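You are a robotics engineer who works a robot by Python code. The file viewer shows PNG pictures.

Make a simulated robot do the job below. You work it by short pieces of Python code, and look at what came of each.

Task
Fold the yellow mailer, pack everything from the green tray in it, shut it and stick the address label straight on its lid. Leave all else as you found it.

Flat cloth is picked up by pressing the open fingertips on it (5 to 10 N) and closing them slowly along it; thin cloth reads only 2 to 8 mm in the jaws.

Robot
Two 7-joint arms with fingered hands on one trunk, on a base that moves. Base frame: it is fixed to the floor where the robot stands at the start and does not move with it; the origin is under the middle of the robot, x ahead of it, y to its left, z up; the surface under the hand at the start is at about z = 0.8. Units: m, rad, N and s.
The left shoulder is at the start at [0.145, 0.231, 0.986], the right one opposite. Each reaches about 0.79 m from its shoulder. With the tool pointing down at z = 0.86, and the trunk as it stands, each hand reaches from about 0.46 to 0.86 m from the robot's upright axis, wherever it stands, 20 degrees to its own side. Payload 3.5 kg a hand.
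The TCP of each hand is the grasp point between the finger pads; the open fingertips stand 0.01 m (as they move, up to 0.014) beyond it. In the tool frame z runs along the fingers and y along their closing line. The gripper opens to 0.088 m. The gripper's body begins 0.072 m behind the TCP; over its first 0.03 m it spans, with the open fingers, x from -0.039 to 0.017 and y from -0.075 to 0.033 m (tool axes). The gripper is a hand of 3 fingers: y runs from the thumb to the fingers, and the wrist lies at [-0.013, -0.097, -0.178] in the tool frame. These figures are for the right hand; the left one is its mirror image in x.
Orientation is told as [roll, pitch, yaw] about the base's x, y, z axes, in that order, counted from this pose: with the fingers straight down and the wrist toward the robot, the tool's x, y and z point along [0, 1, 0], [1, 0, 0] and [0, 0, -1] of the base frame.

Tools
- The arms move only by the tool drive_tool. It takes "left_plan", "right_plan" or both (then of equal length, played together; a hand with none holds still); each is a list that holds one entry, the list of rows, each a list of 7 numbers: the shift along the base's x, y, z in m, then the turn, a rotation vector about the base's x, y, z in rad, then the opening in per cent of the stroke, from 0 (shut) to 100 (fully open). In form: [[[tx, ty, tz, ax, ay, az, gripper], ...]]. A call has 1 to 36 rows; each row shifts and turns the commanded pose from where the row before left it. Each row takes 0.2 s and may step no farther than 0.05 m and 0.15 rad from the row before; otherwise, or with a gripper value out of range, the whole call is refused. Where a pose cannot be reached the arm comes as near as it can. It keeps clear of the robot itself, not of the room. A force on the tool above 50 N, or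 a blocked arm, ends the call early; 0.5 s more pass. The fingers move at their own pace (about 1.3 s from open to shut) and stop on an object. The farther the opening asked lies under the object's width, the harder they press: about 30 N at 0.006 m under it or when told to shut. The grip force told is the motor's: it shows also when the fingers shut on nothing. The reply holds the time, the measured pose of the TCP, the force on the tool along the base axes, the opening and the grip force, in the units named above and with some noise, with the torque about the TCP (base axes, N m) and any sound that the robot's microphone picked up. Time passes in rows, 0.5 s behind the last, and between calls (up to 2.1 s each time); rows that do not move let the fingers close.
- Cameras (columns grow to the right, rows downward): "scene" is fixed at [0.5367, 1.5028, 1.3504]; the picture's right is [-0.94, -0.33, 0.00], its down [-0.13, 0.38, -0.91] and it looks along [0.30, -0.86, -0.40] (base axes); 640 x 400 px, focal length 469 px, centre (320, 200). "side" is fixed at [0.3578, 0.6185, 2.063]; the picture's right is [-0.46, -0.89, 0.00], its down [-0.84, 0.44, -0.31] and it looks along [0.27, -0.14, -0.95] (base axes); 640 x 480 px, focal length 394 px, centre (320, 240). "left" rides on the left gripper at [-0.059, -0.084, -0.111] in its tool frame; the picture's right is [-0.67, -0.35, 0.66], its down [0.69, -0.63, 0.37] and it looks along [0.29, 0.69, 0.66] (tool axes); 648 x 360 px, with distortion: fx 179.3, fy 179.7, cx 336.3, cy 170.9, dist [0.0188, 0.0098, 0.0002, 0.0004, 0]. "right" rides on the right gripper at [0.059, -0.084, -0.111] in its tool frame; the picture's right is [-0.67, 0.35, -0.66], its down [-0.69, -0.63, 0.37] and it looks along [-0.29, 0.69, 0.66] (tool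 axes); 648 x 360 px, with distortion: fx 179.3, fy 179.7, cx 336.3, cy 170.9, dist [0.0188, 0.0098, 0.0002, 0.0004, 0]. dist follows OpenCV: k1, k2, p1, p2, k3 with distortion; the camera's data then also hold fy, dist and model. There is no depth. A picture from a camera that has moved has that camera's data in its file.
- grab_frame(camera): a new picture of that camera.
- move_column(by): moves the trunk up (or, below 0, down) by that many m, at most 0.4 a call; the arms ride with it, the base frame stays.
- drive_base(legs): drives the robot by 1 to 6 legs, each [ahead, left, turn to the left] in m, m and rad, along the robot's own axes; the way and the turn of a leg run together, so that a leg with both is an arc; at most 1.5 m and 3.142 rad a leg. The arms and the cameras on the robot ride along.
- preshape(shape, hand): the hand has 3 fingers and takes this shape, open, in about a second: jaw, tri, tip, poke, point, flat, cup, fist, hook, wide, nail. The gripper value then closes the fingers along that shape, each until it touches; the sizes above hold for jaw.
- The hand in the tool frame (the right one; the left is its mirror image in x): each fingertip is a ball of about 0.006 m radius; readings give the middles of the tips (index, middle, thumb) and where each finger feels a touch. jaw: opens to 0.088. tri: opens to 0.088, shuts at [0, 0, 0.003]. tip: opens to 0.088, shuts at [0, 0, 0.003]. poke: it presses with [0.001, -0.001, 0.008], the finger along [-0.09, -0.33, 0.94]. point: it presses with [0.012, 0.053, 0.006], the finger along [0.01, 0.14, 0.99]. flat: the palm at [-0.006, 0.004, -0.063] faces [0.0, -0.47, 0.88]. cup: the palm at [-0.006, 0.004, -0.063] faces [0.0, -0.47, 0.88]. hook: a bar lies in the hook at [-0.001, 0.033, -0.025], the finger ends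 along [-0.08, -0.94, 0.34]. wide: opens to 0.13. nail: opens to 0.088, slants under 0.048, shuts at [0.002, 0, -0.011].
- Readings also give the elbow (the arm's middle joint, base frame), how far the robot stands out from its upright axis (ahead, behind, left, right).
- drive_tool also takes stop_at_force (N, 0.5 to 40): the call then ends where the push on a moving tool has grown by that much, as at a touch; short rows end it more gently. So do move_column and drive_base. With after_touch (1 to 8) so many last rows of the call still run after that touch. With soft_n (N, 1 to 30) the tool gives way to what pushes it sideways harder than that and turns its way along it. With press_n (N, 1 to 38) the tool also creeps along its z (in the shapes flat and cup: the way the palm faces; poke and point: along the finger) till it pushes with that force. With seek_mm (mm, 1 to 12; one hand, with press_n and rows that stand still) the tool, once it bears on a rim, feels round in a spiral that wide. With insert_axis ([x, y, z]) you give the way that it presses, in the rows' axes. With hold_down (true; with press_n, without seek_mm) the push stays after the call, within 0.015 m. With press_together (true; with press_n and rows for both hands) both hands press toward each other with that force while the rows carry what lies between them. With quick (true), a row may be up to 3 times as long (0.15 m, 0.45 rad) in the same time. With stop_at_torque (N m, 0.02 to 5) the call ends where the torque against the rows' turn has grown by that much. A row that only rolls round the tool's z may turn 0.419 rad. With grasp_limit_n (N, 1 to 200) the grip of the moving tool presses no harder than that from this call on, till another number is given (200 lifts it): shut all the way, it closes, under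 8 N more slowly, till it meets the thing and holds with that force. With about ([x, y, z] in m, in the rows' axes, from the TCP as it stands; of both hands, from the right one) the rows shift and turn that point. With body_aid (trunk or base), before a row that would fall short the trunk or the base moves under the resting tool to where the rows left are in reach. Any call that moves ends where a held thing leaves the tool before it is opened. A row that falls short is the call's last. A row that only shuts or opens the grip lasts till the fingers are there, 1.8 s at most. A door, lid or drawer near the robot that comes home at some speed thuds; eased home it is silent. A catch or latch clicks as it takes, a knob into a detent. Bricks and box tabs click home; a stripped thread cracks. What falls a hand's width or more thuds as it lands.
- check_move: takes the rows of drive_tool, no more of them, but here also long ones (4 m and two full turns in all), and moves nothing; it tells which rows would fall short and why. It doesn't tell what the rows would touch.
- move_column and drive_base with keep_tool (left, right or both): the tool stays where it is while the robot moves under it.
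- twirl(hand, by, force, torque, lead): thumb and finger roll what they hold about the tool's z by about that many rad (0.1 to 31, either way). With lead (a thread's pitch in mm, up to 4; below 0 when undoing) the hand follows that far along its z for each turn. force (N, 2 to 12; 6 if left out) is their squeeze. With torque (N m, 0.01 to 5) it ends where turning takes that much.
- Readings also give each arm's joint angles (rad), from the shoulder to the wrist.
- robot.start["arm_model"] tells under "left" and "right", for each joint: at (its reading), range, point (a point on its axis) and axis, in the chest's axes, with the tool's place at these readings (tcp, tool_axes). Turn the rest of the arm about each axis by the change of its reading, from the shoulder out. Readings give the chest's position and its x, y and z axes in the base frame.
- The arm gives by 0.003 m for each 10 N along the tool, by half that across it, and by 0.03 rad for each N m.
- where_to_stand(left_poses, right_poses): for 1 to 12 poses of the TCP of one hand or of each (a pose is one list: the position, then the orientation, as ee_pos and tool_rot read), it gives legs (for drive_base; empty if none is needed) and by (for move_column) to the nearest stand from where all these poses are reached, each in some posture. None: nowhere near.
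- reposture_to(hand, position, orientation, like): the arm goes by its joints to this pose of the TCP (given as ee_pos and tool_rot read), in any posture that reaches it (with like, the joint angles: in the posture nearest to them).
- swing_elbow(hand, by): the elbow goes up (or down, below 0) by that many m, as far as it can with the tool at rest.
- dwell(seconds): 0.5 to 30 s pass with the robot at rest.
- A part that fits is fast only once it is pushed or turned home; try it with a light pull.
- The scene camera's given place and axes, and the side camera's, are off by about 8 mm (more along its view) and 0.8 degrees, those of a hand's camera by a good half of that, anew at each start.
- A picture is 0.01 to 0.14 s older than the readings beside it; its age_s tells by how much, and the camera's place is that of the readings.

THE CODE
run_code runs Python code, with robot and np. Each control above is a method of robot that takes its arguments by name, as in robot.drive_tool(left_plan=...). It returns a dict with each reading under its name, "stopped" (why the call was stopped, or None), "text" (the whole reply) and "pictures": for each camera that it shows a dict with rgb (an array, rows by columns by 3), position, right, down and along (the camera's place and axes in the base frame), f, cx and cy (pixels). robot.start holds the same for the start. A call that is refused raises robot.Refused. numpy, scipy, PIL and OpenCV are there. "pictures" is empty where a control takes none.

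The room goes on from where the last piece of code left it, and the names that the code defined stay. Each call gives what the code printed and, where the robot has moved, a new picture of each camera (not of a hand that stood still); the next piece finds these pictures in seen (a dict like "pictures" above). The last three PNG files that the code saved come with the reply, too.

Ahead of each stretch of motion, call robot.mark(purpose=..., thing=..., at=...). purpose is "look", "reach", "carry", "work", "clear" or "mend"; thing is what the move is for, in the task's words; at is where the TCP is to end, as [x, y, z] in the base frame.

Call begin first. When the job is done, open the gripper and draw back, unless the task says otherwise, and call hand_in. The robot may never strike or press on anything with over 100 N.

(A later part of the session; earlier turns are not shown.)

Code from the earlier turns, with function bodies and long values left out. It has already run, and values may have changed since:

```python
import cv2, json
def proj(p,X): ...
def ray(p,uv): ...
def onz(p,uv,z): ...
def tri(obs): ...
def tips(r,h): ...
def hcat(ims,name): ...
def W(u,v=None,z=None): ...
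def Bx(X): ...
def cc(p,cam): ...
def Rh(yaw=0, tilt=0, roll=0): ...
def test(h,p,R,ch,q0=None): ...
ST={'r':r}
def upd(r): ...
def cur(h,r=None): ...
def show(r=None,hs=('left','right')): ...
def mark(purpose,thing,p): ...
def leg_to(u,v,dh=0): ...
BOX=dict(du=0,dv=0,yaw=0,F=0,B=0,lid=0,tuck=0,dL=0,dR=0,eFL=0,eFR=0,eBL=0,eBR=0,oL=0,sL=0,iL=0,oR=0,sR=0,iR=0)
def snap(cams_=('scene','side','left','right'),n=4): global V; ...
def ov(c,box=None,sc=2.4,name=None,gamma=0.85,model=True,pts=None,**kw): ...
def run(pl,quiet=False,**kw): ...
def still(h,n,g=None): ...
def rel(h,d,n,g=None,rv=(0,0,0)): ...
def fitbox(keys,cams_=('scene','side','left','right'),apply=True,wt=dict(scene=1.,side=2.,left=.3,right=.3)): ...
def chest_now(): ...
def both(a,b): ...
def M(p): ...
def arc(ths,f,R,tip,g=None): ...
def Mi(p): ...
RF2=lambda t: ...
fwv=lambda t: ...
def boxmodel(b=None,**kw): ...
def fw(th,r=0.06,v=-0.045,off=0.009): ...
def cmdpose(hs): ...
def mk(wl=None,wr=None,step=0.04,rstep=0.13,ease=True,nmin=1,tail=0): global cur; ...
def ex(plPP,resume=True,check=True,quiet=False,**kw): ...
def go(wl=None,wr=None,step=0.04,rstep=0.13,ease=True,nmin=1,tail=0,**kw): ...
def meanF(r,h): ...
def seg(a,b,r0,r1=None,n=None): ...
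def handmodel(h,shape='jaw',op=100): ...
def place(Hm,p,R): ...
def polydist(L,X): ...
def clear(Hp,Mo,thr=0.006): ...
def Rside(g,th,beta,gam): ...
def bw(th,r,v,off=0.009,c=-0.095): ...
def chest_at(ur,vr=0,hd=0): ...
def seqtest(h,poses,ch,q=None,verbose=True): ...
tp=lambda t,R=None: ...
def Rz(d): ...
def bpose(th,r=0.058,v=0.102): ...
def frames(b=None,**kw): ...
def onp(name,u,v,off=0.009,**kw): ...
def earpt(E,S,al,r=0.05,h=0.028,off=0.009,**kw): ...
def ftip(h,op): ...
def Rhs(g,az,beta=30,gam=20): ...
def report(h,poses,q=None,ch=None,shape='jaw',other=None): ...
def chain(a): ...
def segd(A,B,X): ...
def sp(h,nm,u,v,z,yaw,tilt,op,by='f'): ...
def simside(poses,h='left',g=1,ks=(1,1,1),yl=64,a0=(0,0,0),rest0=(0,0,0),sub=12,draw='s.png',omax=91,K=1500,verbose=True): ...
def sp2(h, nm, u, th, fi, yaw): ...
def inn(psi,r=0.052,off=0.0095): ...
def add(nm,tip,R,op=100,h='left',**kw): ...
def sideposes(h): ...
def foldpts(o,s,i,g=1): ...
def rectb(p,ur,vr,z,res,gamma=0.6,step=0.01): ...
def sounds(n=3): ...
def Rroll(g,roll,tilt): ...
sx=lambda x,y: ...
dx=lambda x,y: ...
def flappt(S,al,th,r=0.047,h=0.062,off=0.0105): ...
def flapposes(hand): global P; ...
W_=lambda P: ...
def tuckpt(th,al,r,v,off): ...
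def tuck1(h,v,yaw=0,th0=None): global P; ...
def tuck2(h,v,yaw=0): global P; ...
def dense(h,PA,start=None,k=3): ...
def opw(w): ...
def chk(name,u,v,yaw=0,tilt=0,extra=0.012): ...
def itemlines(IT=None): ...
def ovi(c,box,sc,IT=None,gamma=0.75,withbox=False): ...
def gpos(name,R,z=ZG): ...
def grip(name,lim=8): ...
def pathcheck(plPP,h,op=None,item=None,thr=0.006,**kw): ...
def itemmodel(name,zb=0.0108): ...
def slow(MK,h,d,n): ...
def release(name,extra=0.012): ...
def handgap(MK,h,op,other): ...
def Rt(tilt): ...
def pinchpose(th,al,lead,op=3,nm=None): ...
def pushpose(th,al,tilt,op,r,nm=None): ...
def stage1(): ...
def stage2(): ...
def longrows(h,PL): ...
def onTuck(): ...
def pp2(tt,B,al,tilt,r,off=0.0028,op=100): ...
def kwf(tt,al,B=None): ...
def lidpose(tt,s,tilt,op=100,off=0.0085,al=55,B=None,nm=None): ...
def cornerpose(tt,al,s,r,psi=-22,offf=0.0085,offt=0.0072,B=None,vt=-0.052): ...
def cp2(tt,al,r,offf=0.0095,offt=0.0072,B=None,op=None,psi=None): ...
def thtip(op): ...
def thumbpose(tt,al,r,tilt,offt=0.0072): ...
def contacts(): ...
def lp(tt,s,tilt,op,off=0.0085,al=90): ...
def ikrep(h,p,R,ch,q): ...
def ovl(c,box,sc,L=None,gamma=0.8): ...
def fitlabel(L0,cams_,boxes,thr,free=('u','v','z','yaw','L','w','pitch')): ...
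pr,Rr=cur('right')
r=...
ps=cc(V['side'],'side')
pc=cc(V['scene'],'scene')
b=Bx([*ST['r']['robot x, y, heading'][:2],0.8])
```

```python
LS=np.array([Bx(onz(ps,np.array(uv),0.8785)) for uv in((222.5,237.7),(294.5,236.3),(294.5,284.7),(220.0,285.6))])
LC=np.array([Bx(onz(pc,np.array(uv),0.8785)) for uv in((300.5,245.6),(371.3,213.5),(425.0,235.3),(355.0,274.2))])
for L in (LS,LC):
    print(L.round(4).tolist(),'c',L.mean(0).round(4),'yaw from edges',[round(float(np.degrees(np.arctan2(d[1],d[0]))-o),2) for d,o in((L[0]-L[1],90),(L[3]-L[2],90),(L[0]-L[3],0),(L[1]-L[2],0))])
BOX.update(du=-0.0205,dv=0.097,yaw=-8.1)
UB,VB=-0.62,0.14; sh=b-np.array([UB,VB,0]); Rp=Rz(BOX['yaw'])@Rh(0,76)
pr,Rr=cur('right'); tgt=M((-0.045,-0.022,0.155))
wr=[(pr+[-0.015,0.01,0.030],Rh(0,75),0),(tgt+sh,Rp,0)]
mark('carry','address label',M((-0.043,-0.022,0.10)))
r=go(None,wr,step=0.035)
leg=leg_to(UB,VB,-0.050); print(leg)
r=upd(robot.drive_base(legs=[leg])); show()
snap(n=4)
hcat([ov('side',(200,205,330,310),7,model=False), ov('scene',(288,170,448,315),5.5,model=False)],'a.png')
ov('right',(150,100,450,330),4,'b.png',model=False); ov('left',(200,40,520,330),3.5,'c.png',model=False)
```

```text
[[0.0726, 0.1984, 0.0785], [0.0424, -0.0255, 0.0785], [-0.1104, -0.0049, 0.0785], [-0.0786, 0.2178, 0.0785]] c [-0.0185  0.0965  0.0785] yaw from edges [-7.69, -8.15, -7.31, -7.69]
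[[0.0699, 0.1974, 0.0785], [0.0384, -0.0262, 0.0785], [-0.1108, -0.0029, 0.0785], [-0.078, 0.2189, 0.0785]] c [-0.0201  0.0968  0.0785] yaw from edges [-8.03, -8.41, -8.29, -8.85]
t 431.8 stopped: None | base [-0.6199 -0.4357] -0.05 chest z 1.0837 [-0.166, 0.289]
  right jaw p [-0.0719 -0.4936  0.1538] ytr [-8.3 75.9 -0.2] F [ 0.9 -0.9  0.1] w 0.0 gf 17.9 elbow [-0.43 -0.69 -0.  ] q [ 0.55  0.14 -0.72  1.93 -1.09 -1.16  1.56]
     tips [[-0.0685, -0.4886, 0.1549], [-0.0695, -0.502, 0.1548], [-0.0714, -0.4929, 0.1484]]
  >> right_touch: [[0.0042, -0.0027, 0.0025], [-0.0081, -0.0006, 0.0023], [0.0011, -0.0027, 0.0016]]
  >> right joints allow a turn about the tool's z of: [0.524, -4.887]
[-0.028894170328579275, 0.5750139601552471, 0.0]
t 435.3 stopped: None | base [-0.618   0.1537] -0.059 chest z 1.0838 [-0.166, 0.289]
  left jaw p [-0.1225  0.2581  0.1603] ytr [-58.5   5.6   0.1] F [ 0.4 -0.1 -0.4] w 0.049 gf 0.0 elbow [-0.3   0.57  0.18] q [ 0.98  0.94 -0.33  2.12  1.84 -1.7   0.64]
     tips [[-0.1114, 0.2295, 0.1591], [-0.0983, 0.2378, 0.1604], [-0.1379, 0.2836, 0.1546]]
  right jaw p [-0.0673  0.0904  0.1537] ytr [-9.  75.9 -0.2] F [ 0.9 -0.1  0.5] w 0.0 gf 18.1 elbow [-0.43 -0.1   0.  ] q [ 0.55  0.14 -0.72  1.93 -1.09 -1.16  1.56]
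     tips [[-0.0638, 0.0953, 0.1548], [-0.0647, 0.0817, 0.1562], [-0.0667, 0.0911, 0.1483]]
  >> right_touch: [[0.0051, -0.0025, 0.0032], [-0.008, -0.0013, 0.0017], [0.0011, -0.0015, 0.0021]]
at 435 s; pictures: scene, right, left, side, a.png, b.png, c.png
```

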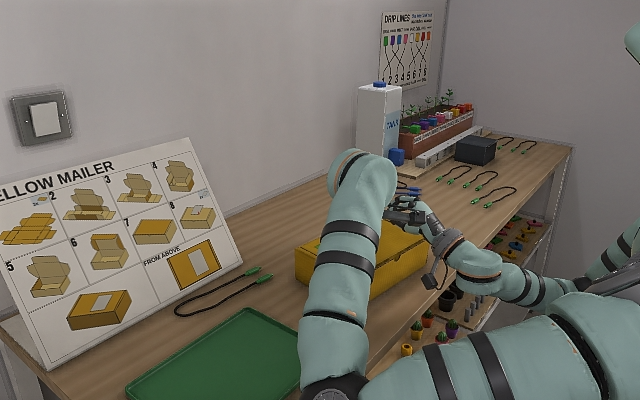

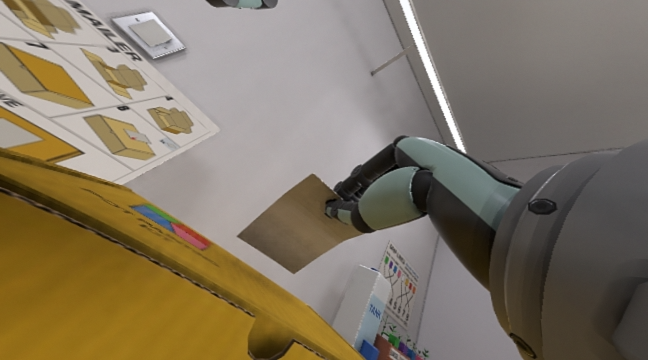

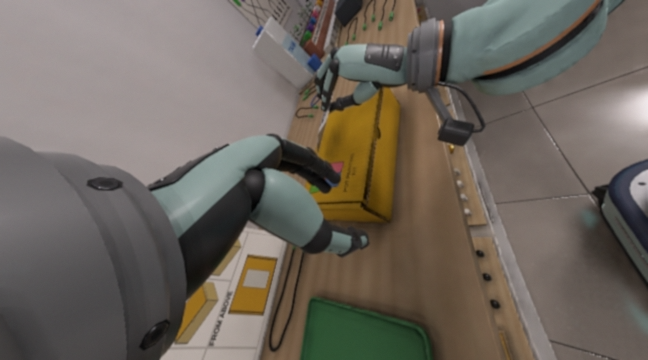

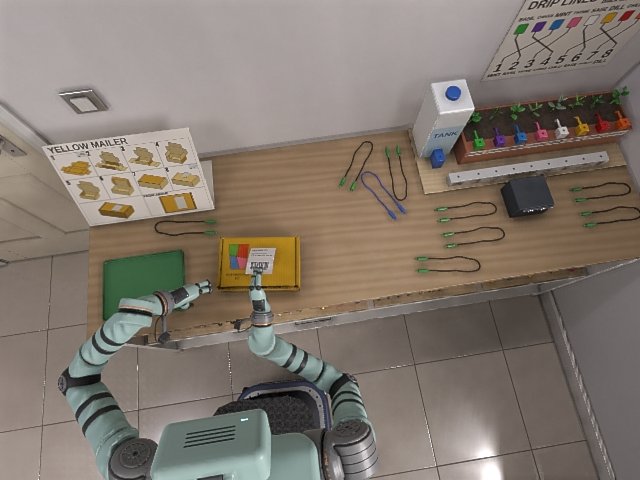

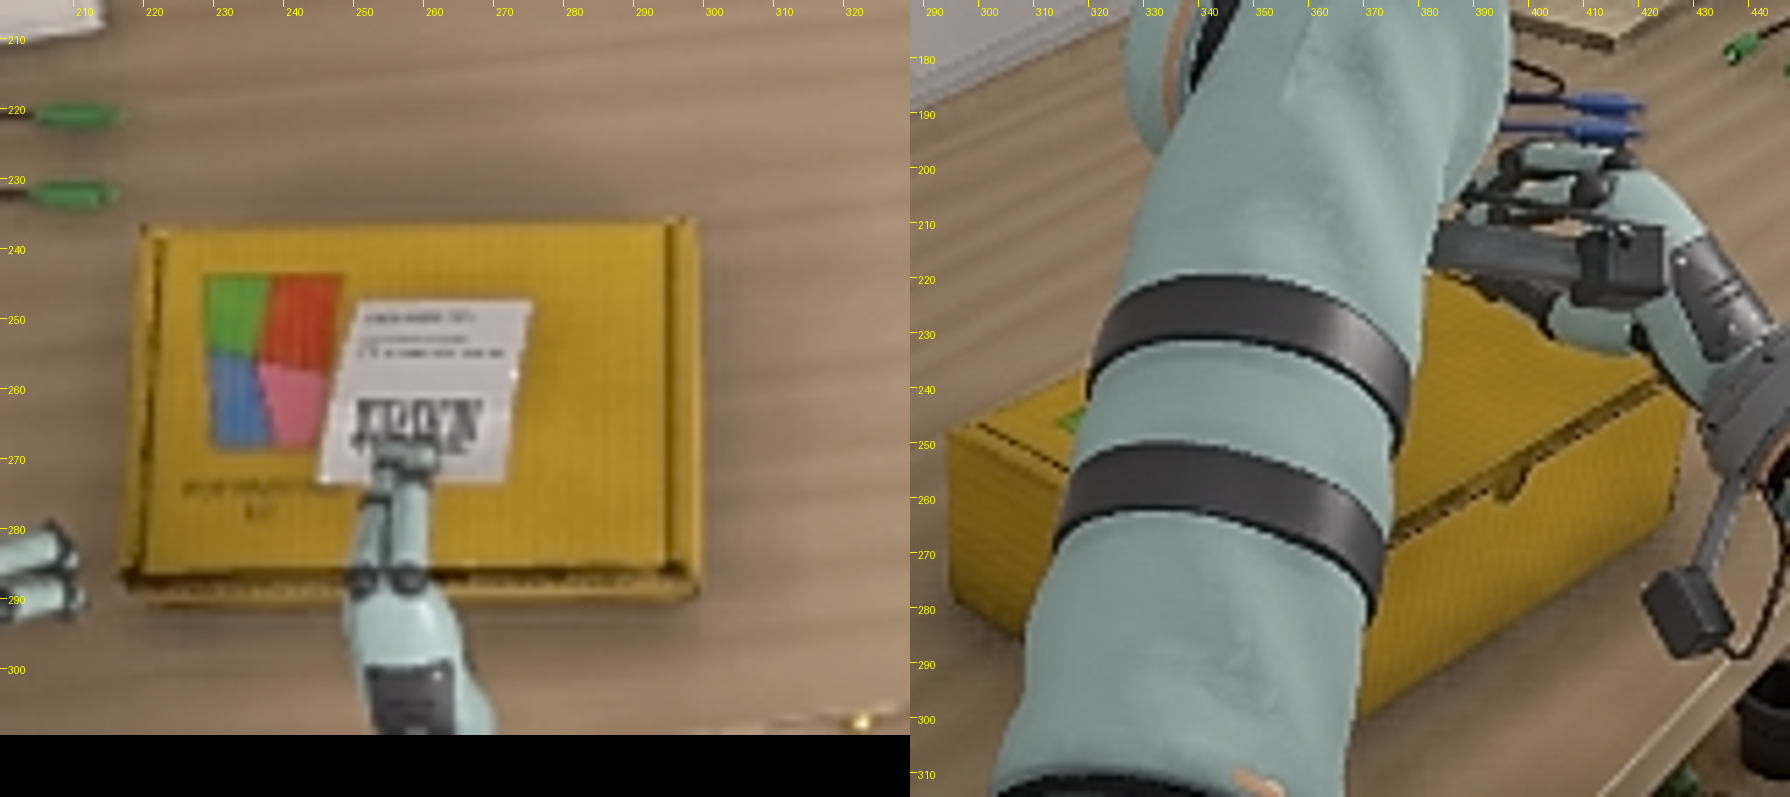

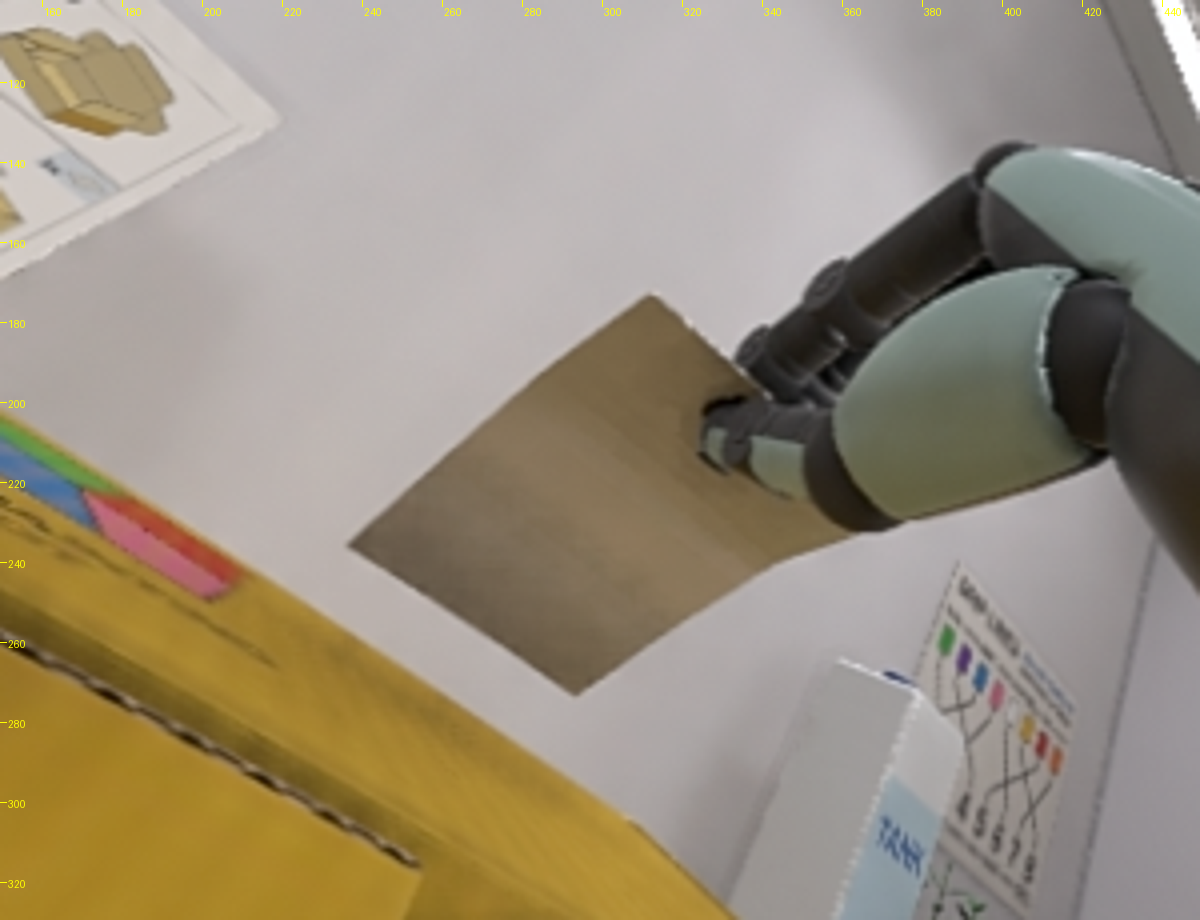

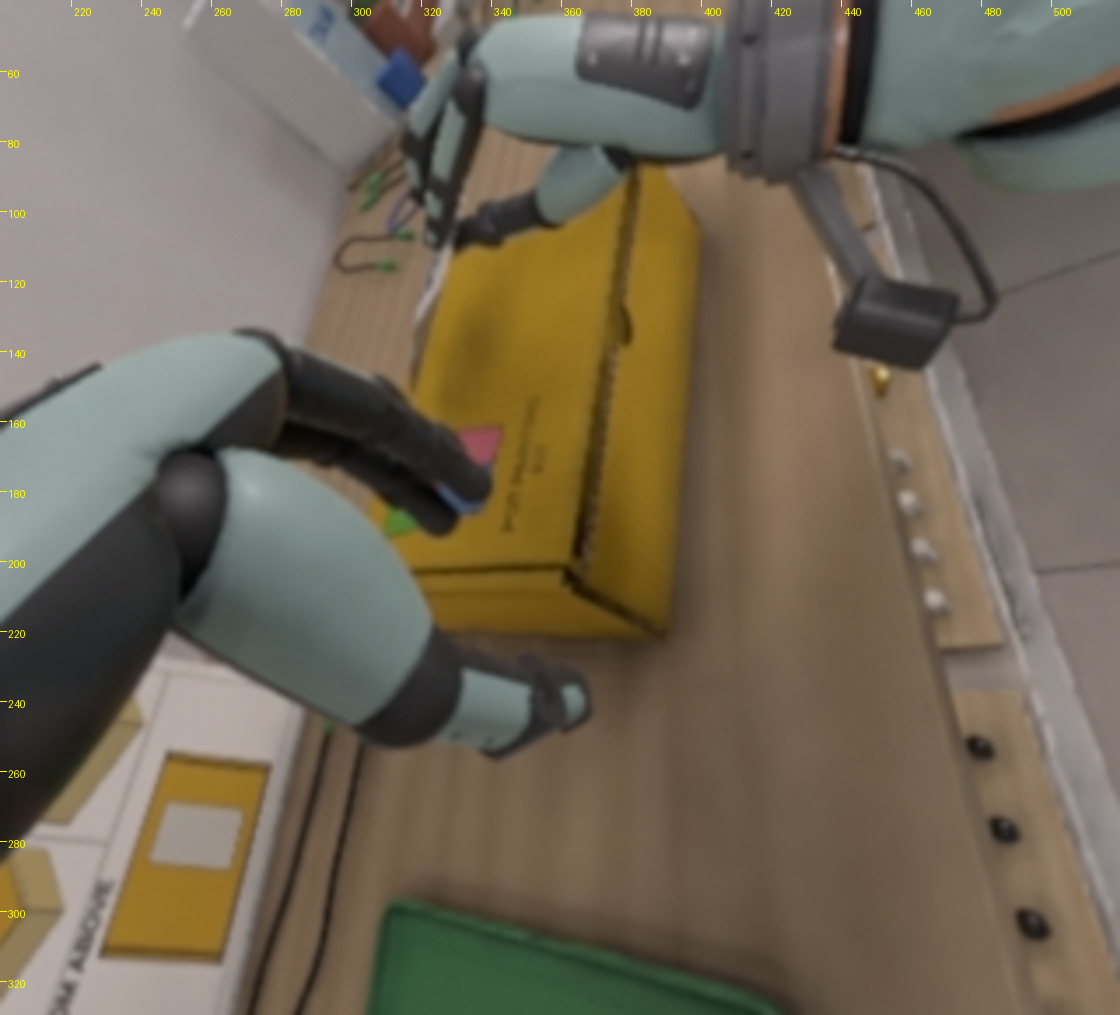

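```python
ps,pr_=cc(V['side'],'side'),cc(V['right'],'right')
def quad(p,box,thr,eps=14,white=True):
    g=p['rgb'].astype(np.float32)[...,2]; sub=cv2.resize(g[box[1]:box[3],box[0]:box[2]],None,fx=8,fy=8,interpolation=cv2.INTER_CUBIC)
    m=(sub>thr).astype(np.uint8); n_,lab,st,_=cv2.connectedComponentsWithStats(m); k=1+np.argmax(st[1:,4]); cnt=max(cv2.findContours((lab==k).astype(np.uint8),cv2.RETR_EXTERNAL,cv2.CHAIN_APPROX_NONE)[0],key=len)
    return (cv2.approxPolyDP(cv2.convexHull(cnt),eps,True)[:,0]+0.5)/8-0.5+[box[0],box[1]]
Q={}
for k,o in dict(FarL=[(ps,(250.7,247.0)),(pr_,(236.0,235.5))],FarR=[(ps,(275.7,247.0)),(pr_,(293.7,273.0))],NearL=[(ps,(244.7,273.5)),(pr_,(312.2,172.5))]).items():
    X,e=tri([(p,np.array(uv)) for p,uv in o]); Q[k]=Mi(Bx(X)); print(k,Q[k].round(4),np.round(e,4))
Q['NearR']=Mi(Bx(onz(ps,np.array((271.5,273.0)),0.8+Q['NearL'][2]))); print('NearR',Q['NearR'].round(4))
print('TCP',Mi(cur('right')[0]).round(4))
for nm,d,o in(('far edge',Q['FarL']-Q['FarR'],90),('near edge',Q['NearL']-Q['NearR'],90),('left edge',Q['FarL']-Q['NearL'],0),('right edge',Q['FarR']-Q['NearR'],0)):
    print(nm,'len',np.linalg.norm(d).round(4),'yaw',round(float(np.degrees(np.arctan2(d[1],d[0]))-o),2),'slope',round(float(np.degrees(np.arcsin(d[2]/np.linalg.norm(d)))),1))
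# bend on the left edge: intersect the ray with the vertical plane of that edge
o_=Mi(Bx(pr_['position']))
for nm,uv,a,b_ in(('bendL',(284.5,193.0),'NearL','FarL'),('bendR',(343.5,240.5),'NearR','FarR')):
    d=Mi(Bx(pr_['position']+ray(pr_,np.array(uv))))-o_; n=np.cross(Q[b_]-Q[a],[0,0,1]); t=((Q[a]-o_)@n)/(d@n); X=o_+t*d; print(nm,X.round(4),np.linalg.norm(X-Q[a]).round(4),np.linalg.norm(X-Q[b_]).round(4))
```

```text
FarL [0.0416 0.0199 0.0924] [0.0013 0.0013]
FarR [ 0.0396 -0.0568  0.0953] [0.0008 0.0008]
NearL [-0.0559  0.0226  0.1537] [0.0013 0.0013]
NearR [-0.0553 -0.0525  0.1537]
TCP [-0.0454 -0.0131  0.1537]
far edge len 0.0768 yaw -1.52 slope -2.1
near edge len 0.0752 yaw 0.51 slope 0.0
left edge len 0.1153 yaw -1.63 slope -32.1
right edge len 0.1115 yaw -2.58 slope -31.6
bendL [-0.0264  0.0218  0.1367] 0.0341 0.0812
bendR [-0.0228 -0.054   0.1412] 0.0349 0.0775
at 435 s; pictures: none, as the robot has not moved
```

```python
pr,Rr=cur('right'); t_=Mi(pr); far=(Q['FarL']+Q['FarR'])/2; dvec=far-t_; dyaw=1.4
dvec=Rz(dyaw)@dvec; Lc=np.hypot(dvec[0],dvec[2]); print(dvec,Lc)
UF,VL=0.0575,-0.0225; ZL=0.0790
yaw_h=-9.0+dyaw
def lay(h,tilt,short=0.): return (M((UF-np.sqrt(Lc**2-h**2)+short,VL-dvec[1],ZL+h)),Rz(yaw_h)@Rh(0,tilt),0)
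h0=-dvec[2]
wr=[(lay(h0,76)[0]+[0,0,0.005],lay(h0,76)[1],0),lay(h0-0.002,76),lay(0.045,75),lay(0.033,73,0.0004),lay(0.023,71,0.001)]
report('right',[('w%d'%i,p,R,0,{}) for i,(p,R,g) in enumerate(wr)])
H=place(handmodel('right','jaw',0),wr[-1][0],wr[-1][1]); print(clear(H,boxmodel(),0.012))
for n,A in H.items():
    d=np.where(A[:,0]>-0.177,A[:,2],np.hypot(A[:,0]+0.177,np.maximum(A[:,2],0)))-A[:,3]; print(n,'table clearance',d.min().round(3))
```

```text
[ 0.0861 -0.0032 -0.0598] 0.10483416945733237
w0 p [-0.052  0.082  0.144] e 0.0 [ 0.57  0.17 -0.7   1.89 -1.09 -1.12  1.61] elb [-0.42 -0.11 -0.  ] m 0.58 {} 
w1 p [-0.053  0.082  0.137] e 0.0 [ 0.56  0.18 -0.71  1.88 -1.11 -1.12  1.64] elb [-0.42 -0.11 -0.  ] m 0.58 {} 
w2 p [-0.06   0.083  0.124] e 0.0 [ 0.53  0.18 -0.72  1.88 -1.12 -1.13  1.66] elb [-0.43 -0.11 -0.01] m 0.58 {} 
w3 p [-0.064  0.084  0.112] e 0.0 [ 0.5   0.17 -0.73  1.89 -1.11 -1.13  1.64] elb [-0.44 -0.11 -0.01] m 0.57 {} 
w4 p [-0.067  0.084  0.102] e 0.0 [ 0.49  0.16 -0.73  1.89 -1.08 -1.13  1.63] elb [-0.44 -0.11 -0.01] m 0.57 {} 
{'thumb-F': 8, 'thumb-lid': 11, 'thumb-tuck': 11}
index table clearance 0.101
middle table clearance 0.101
thumb table clearance 0.083
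palm table clearance 0.079
wrist table clearance 0.054
cam table clearance 0.039
at 435 s; pictures: none, as the robot has not moved
```

```python
mark('carry','address label',wr[-1][0])
r=go(None,wr,step=0.008,rstep=0.04,tail=2)
snap(n=5)
LT=np.array([M((UF,VL+0.039,ZL)),M((UF,VL-0.039,ZL)),M((UF-0.114,VL-0.039,ZL)),M((UF-0.114,VL+0.039,ZL)),M((UF,VL+0.039,ZL))])
hcat([ovl('side',(210,225,310,300),8,LT), ovl('left',(280,50,420,230),4,LT)],'a.png')
ovl('right',(150,100,450,330),4,LT).save('b.png')
print(quad(cc(V['side'],'side'),(235,232,290,285),110))
```

```text
t 438.5 stopped: None | base [-0.6181  0.1534] -0.059 chest z 1.0855 [-0.166, 0.289]
  right jaw p [-0.0666  0.0856  0.1014] ytr [-7.3 71.2 -0. ] F [-0.4  0.1  0. ] w 0.0 gf 17.7 elbow [-0.44 -0.12 -0.01] q [ 0.52  0.2  -0.76  1.88 -1.06 -1.18  1.67]
     tips [[-0.0631, 0.0894, 0.101], [-0.0636, 0.0769, 0.1035], [-0.0675, 0.0854, 0.0962]]
  >> left_mean force: [0.16, -0.37, 0.11]
  >> right_mean force: [0.15, -0.1, -0.08]
  >> right_touch: [[0.004, -0.0017, 0.0024], [-0.0082, -0.0006, 0.0026], [0.0003, -0.0022, 0.0016]]
  >> right joints allow a turn about the tool's z of: [0.524, -4.538]
[[276.5625 243.5625]
 [275.3125 275.6875]
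 [250.8125 277.0625]
 [252.4375 244.8125]]
at 438 s; pictures: scene, right, side, a.png, b.png
```

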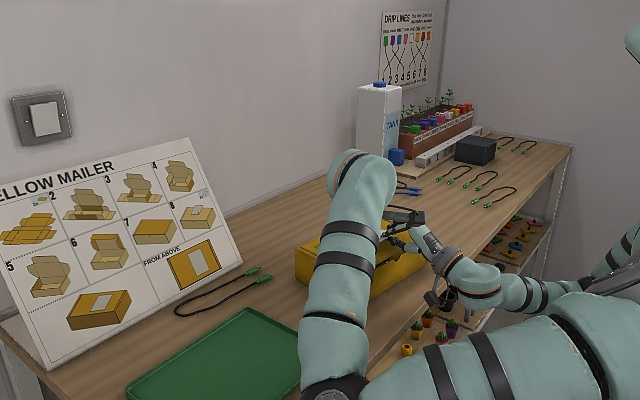

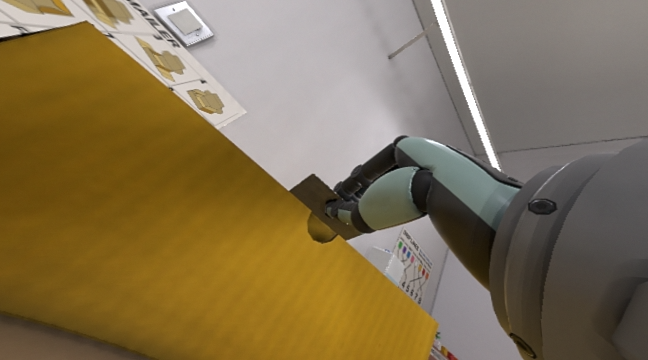

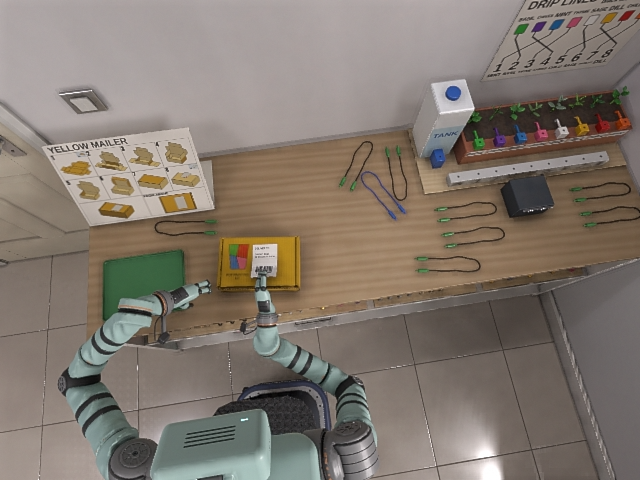

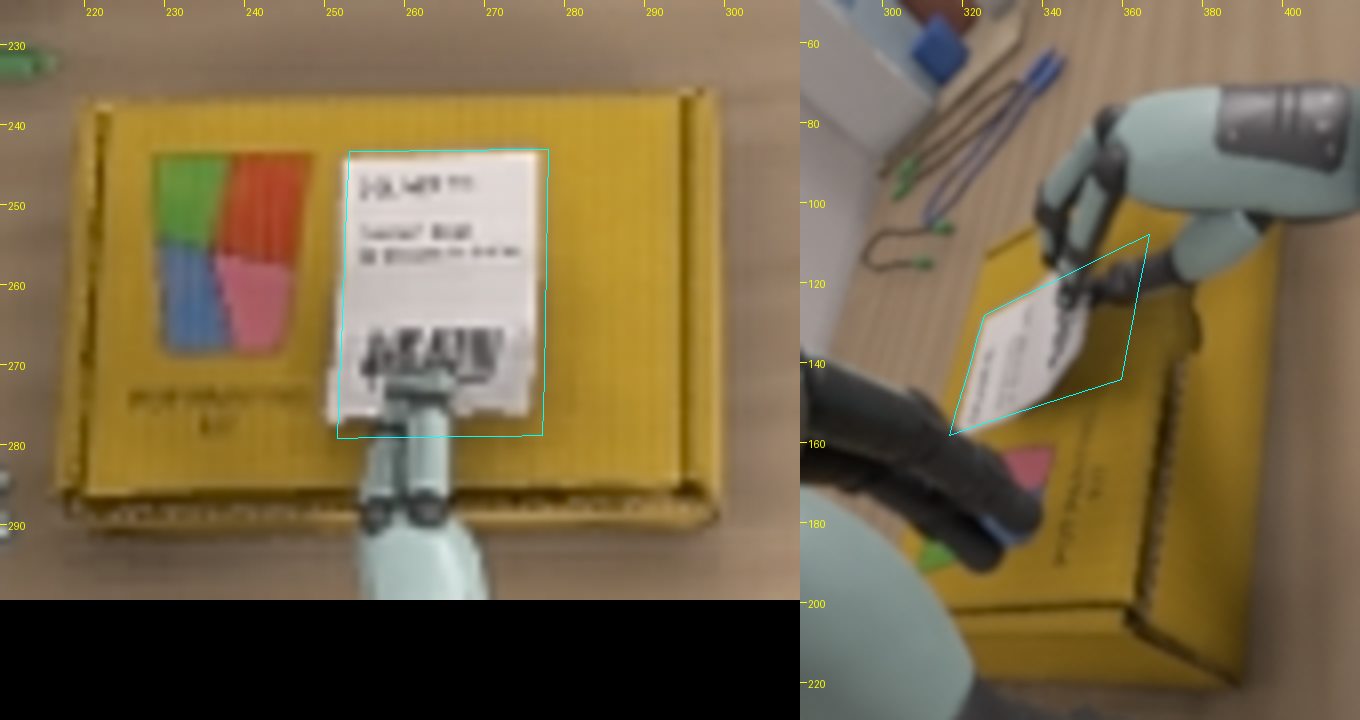

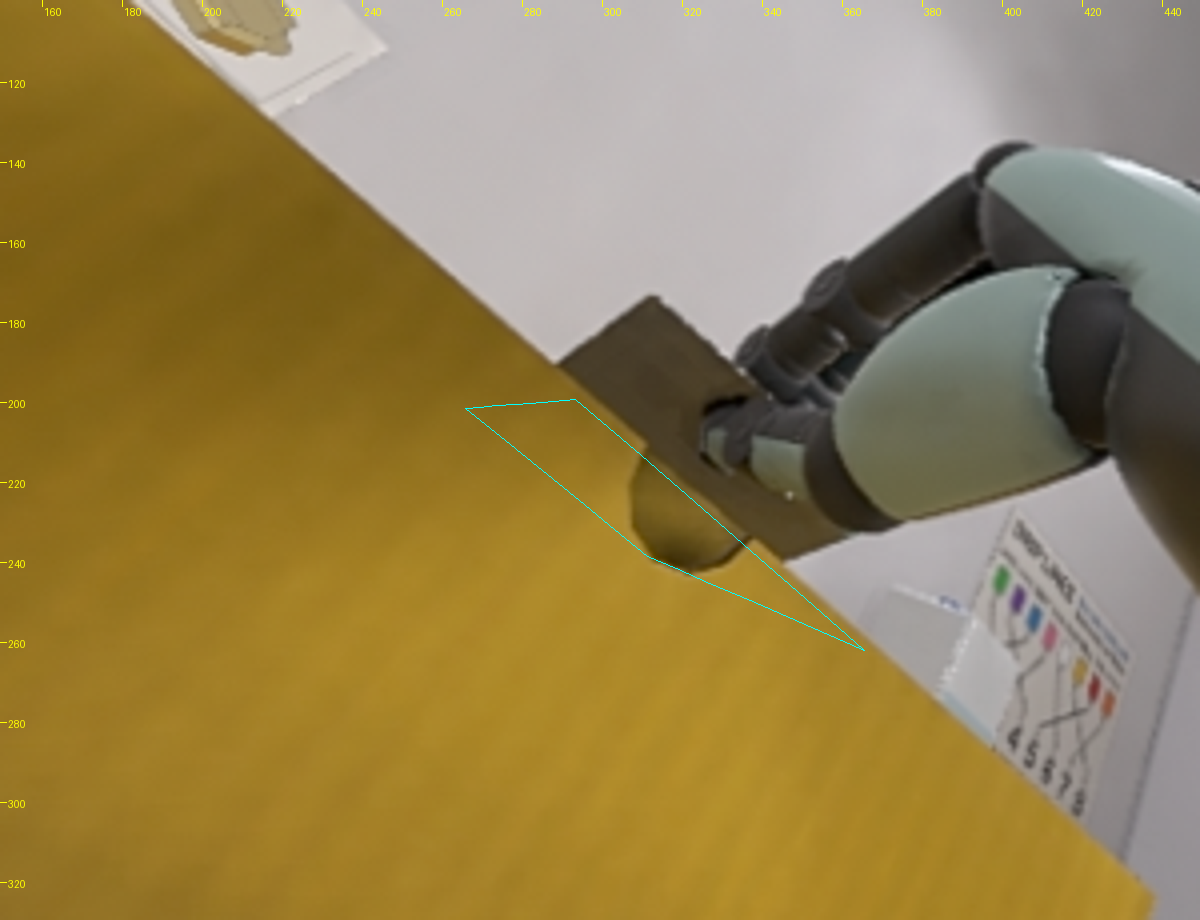

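```python
from scipy.ndimage import map_coordinates
def samp(c,u,v,z,ch):
    p=cc(V[c],c); X=np.array([M((a,b_,z)) for a,b_ in zip(u.ravel(),v.ravel())]); uv=proj(p,W(X)); img=ch(p['rgb'].astype(float))
    return map_coordinates(img,[uv[:,1],uv[:,0]],order=3).reshape(u.shape)
def edge(c,axis,pos,rng,z,ch,mode,half=0.008,n=24):
    t=np.linspace(*rng,n); s=np.linspace(pos-half,pos+half,65); T,S=np.meshgrid(t,s,indexing='ij')
    G=samp(c,T,S,z,ch) if axis=='u' else samp(c,S,T,z,ch); e=[]
    for g in G:
        if mode=='dark': w=np.clip(np.median([g[0],g[-1]])-g,0,None)**2; e.append((w*s).sum()/w.sum())
        else: d=np.abs(np.gradient(g))**2; e.append((d*s).sum()/d.sum())
    k,b0=np.polyfit(t,e,1); return round(float(np.degrees(np.arctan(k))*(1 if axis=='u' else -1)),2), round(float(np.mean(e)),4)
blue=lambda a:a[...,2]; red=lambda a:a[...,0]; yel=lambda a:a[...,0]-a[...,2]
def report_label(c='side',u0=-0.0,full=False):
    print(c,'lid gap left',edge(c,'u',0.1125,(-0.06,0.065),0.0785,red,'dark',0.007),'right',edge(c,'u',-0.1135,(-0.06,0.065),0.0785,red,'dark',0.007),'back',edge(c,'v',0.081,(-0.10,0.10),0.0785,blue,'step'),'front',edge(c,'v',-0.076,(-0.10,0.10),0.0785,red,'step',0.005))
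    print(c,'label left',edge(c,'u',0.018,(u0,0.05),0.079,blue,'step',0.007),'right',edge(c,'u',-0.058,(u0,0.05),0.079,blue,'step',0.007),'far',edge(c,'v',0.057,(-0.052,0.012),0.079,blue,'step',0.006), ('near',edge(c,'v',-0.057,(-0.052,0.012),0.079,blue,'step',0.007)) if full else '')
snap(('side',),8); report_label()
```

```text
side lid gap left (0.26, 0.1132) right (0.33, -0.1153) back (0.07, 0.0813) front (-0.09, -0.0765)
side label left (-0.37, 0.0178) right (0.59, -0.0578) far (2.39, 0.0559)
at 438 s; pictures: none, as the robot has not moved
```

```python
Rw=Rz(BOX['yaw'])@Rh(-50,-1.5); pw=M((0.030,-0.021,0.0915))
pl_,Rl_=cur('left')
wl=[(M((-0.005,0.055,0.140)),Rw,48),(pw+[-0.002,0.004,0.020],Rw,45),(pw+[0,0,0.005],Rw,45)]
MK=slow(mk(wl,None,step=0.035),'left',(0,0,-0.005),2)
print(handgap(MK,'left',45,'right')); print(Mi(pw+Rw@ftip('left',45)).round(4),Mi(pw+Rw@thtip(45)).round(4))
ikrep('left',pw,Rw,chest_now(),ST['r']['left_joint angles'])
print(robot.check_move(left_plan=[MK[0]['left']])['text'][:300])
```

```text
[102, 84, 71, 65, 58, 50, 41, 40, 37, 35]
[ 0.0479 -0.0392  0.088 ] [ 0.0132 -0.001   0.0912]
   left e 0.0 [ 1.4   0.32 -0.66  1.17  1.46 -1.54  0.38] sh [-0.5   0.38  0.29] elb [-0.21  0.36  0.19] wr [-0.03  0.16  0.27] m 0.72
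every row is in reach
left fingertips at the last pose, as now bent (base frame): [[0.746, 0.584, 0.887], [0.76, 0.587, 0.888], [0.737, 0.645, 0.889]]
at 438 s; pictures: scene, side
```

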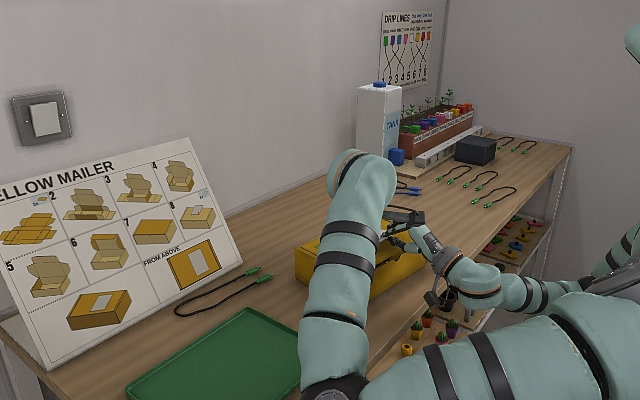

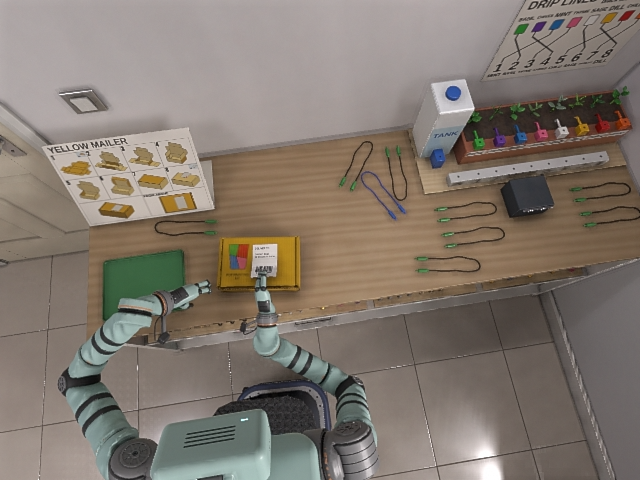

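```python
Rw=Rz(BOX['yaw'])@Rh(-50,0.5); pw=M((0.029,-0.021,0.0905))
wl=[(M((-0.005,0.055,0.140)),Rw,48),(pw+[-0.002,0.004,0.020],Rw,45),(pw+[0,0,0.005],Rw,45)]
mark('work','address label: press on',pw)
r=ex(slow(mk(wl,None,step=0.035),'left',(0,0,-0.005),2),quiet=True)
r=run(still('left',5,45),press_n=10,hold_down=True,insert_axis=[0,0,-1]); show()
print([Mi(Bx(t)).round(4) for t in tips(ST['r'],'left')])
snap(n=3)
hcat([ovl('left',(240,100,520,360),3.4,LT), ovl('side',(210,225,310,300),8,LT)],'a.png')
```

```text
t 442.0 stopped: None | base [-0.618   0.1535] -0.059 chest z 1.0848 [-0.166, 0.289]
  left jaw p [0.0038 0.0715 0.0861] ytr [-58.2   0.2  -0.1] F [-1.6  0.2 11.6] w 0.0404 gf 0.0 elbow [-0.22  0.37  0.19] q [ 1.37  0.33 -0.65  1.21  1.44 -1.51  0.36]
     tips [[0.0135, 0.0468, 0.0814], [0.0247, 0.054, 0.083], [-0.0098, 0.0944, 0.0839]]
  >> left_mean force: [-0.23, -0.15, 6.79]
  >> left_still pressing with: 10
  >> left_touch: [-, [0.0128, 0.025, 0.0104], [-0.0033, -0.0305, 0.0095]]
  >> right_mean force: [1.23, -0.36, -2.23]
  >> right_touch: [[0.004, -0.0019, 0.0019], [-0.0084, -0.0015, 0.0022], [0.0009, -0.0018, 0.0028]]
  >> left joints allow a turn about the tool's z of: [0.698, -1.92]
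t 442.0 stopped: None | base [-0.618   0.1535] -0.059 chest z 1.0848 [-0.166, 0.289]
  left jaw p [0.0038 0.0715 0.0861] ytr [-58.2   0.2  -0.1] F [-1.6  0.2 11.6] w 0.0404 gf 0.0 elbow [-0.22  0.37  0.19] q [ 1.37  0.33 -0.65  1.21  1.44 -1.51  0.36]
     tips [[0.0135, 0.0468, 0.0814], [0.0247, 0.054, 0.083], [-0.0098, 0.0944, 0.0839]]
  right jaw p [-0.0666  0.0836  0.1023] ytr [-7.5 71.2 -0. ] F [ 2.2  0.7 -2.8] w 0.0 gf 17.8 elbow [-0.44 -0.12 -0.01] q [ 0.52  0.2  -0.76  1.87 -1.06 -1.18  1.67]
     tips [[-0.0631, 0.0874, 0.1019], [-0.0636, 0.0749, 0.1044], [-0.0665, 0.0836, 0.097]]
  >> left_mean force: [-0.23, -0.15, 6.79]
  >> left_still pressing with: 10
  >> left_touch: [-, [0.0128, 0.025, 0.0104], [-0.0033, -0.0305, 0.0095]]
  >> right_mean force: [1.23, -0.36, -2.23]
  >> right_touch: [[0.004, -0.0019, 0.0019], [-0.0084, -0.0015, 0.0022], [0.0009, -0.0018, 0.0028]]
  >> left joints allow a turn about the tool's z of: [0.698, -1.92]
[array([ 0.0407, -0.0449,  0.0814]), array([ 0.0508, -0.0362,  0.083 ]), array([ 0.011 , -0.001 ,  0.0839])]
at 442 s; pictures: scene, left, side, a.png
```

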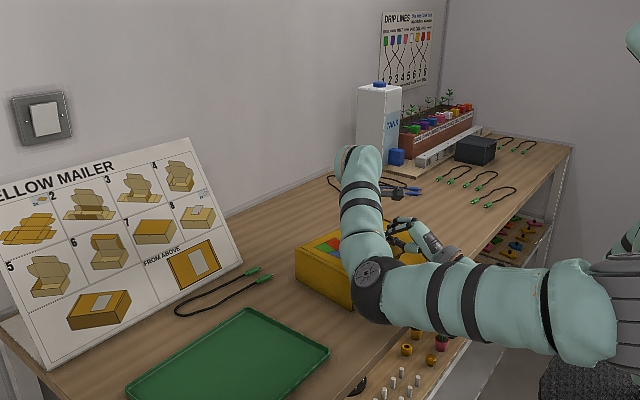

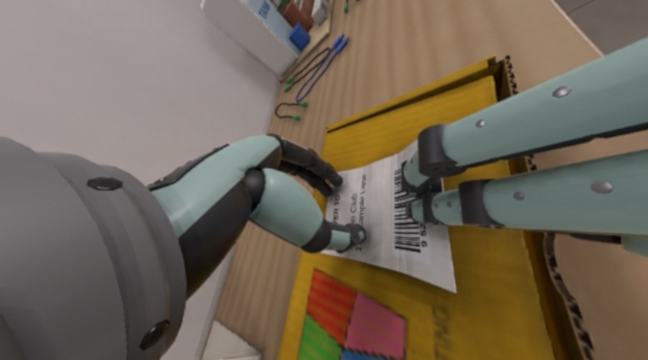

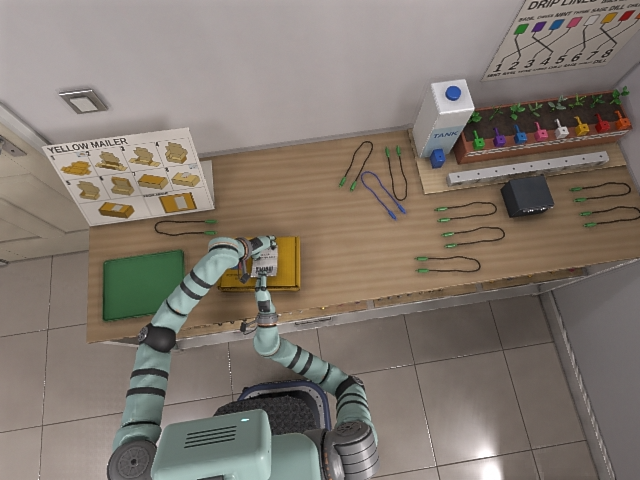

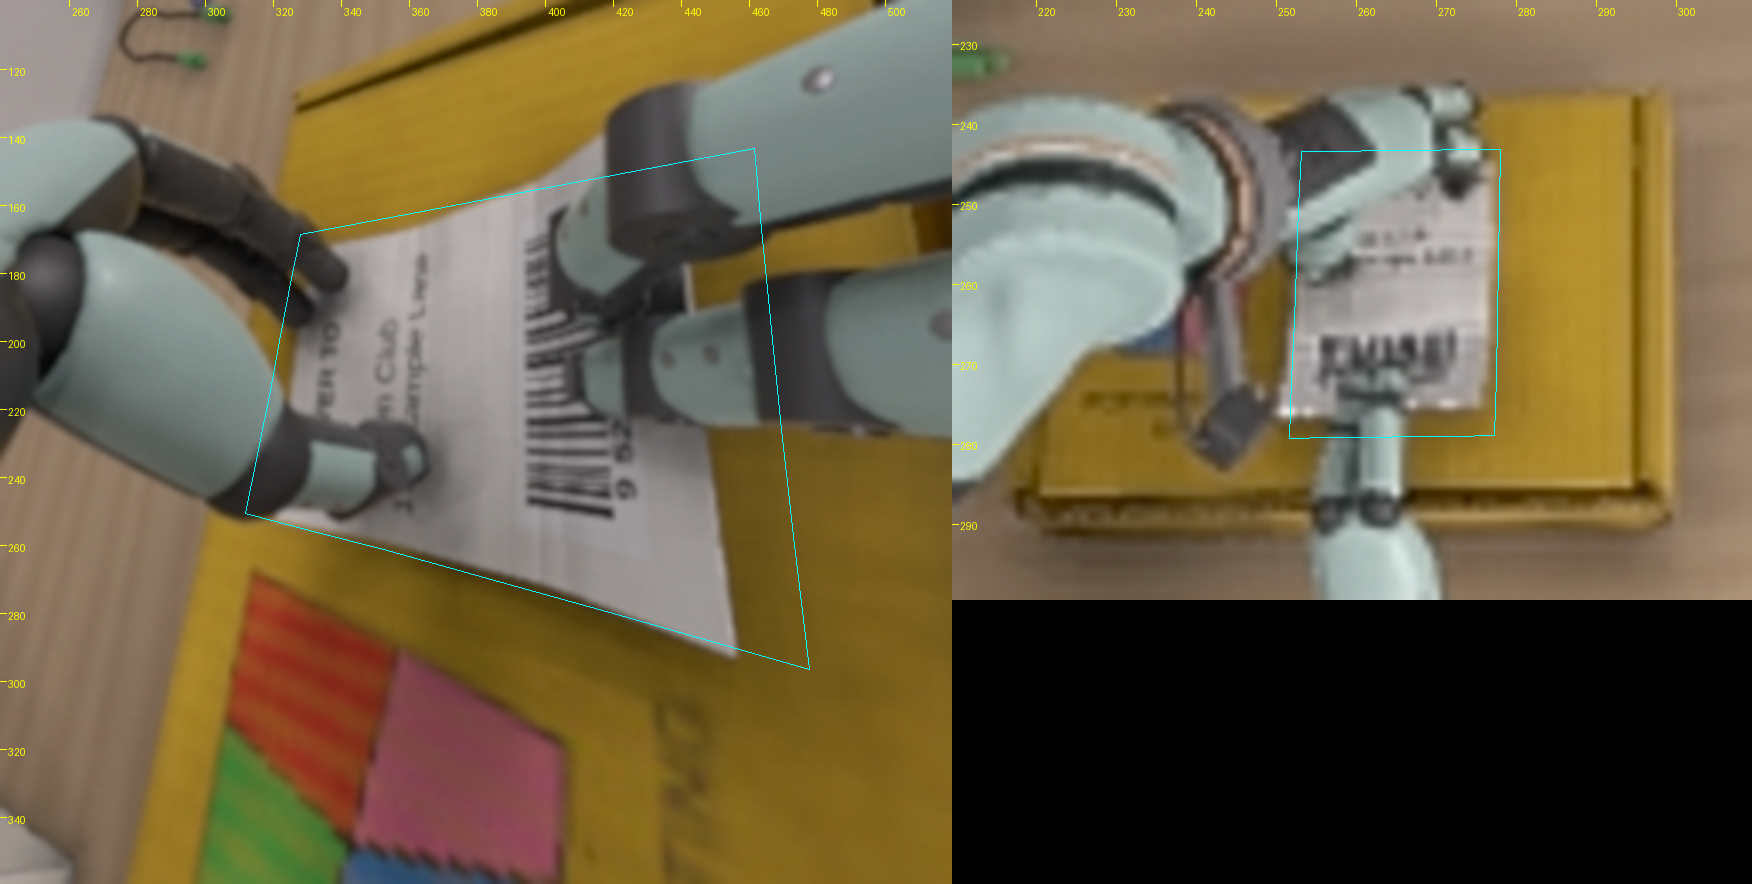

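```python
pr,Rr=cur('right'); eu=Rz(BOX['yaw'])@np.array([1.,0,0])
wr=[(pr+[0,0,0.001],Rr,22),(pr-0.030*eu+[0,0,0.004],Rr,24),(pr-0.062*eu+[0,-0.020,0.022],Rr,35),(np.array([-0.135,-0.130,0.165]),Rh(-3,62),60)]
MK=mk(None,wr[1:],step=0.03); pathcheck(MK,'right',thr=0.008); print(handgap(MK,'right',30,'left'))
mark('clear','address label',wr[-1][0])
r=run(rel('right',(0,0,0.001),1,22),grasp_limit_n=200,quiet=True); show(hs=['right'])
r=go(None,wr[1:],step=0.028)
snap(n=3)
hcat([ovl('left',(240,100,520,360),3.4,LT), ovl('side',(210,225,310,300),8,LT)],'a.png')
```

```text
0 [-0.059 -0.018  0.103] 
1 [-0.085 -0.024  0.111] 
2 [-0.103 -0.04   0.124] 
3 [-0.103 -0.055  0.132] 
4 [-0.102 -0.074  0.14 ] 
5 [-0.1   -0.096  0.147] 
6 [-0.097 -0.122  0.154] 
7 [-0.094 -0.151  0.159] 
8 [-0.089 -0.183  0.163] 
9 [-0.084 -0.219  0.165] 
10 [-0.081 -0.241  0.165] 
[24, 29, 40, 47, 60, 77, 100, 128, 158, 185, 201]
t 442.7 stopped: None | base [-0.6181  0.1534] -0.059 chest z 1.0854 [-0.166, 0.289]
  right jaw p [-0.067   0.0836  0.103 ] ytr [-7.5 71.2  0. ] F [ 1.4 -0.7 -0.8] w 0.0 gf 0.0 elbow [-0.44 -0.12 -0.01] q [ 0.52  0.2  -0.76  1.88 -1.06 -1.18  1.67]
     tips [[-0.0631, 0.0873, 0.1031], [-0.064, 0.0741, 0.1059], [-0.0684, 0.084, 0.093]]
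  >> left_still pressing with: 10
  >> left_touch: [-, [0.0129, 0.0252, 0.0106], [-0.0039, -0.0297, 0.01]]
  >> right_touch: [[0.0046, -0.0003, -0.0064], -, [0.0, -0.0062, 0.0038]]
  >> right joints allow a turn about the tool's z of: [0.524, -4.538]
t 446.6 stopped: None | base [-0.6181  0.1534] -0.059 chest z 1.0845 [-0.166, 0.289]
  right jaw p [-0.1363 -0.1282  0.1633] ytr [-3.  61.7  0.1] F [ 1.3 -0.8 -0.1] w 0.057 gf 0.1 elbow [-0.55 -0.3   0.07] q [ 0.14  0.83 -0.2   2.49 -0.28 -0.98  1.42]
     tips [[-0.1181, -0.124, 0.1906], [-0.1184, -0.1383, 0.1894], [-0.1508, -0.1265, 0.1308]]
  >> left_still pressing with: 10
  >> left_touch: [-, [0.0111, 0.0232, 0.0095], [-0.0026, -0.0301, 0.0099]]
  >> right_touch: [-, -, [0.0009, -0.0292, 0.0038]]
  >> right joints allow a turn about the tool's z of: [1.222, -1.396]
at 447 s; pictures: scene, right, side, a.png
```

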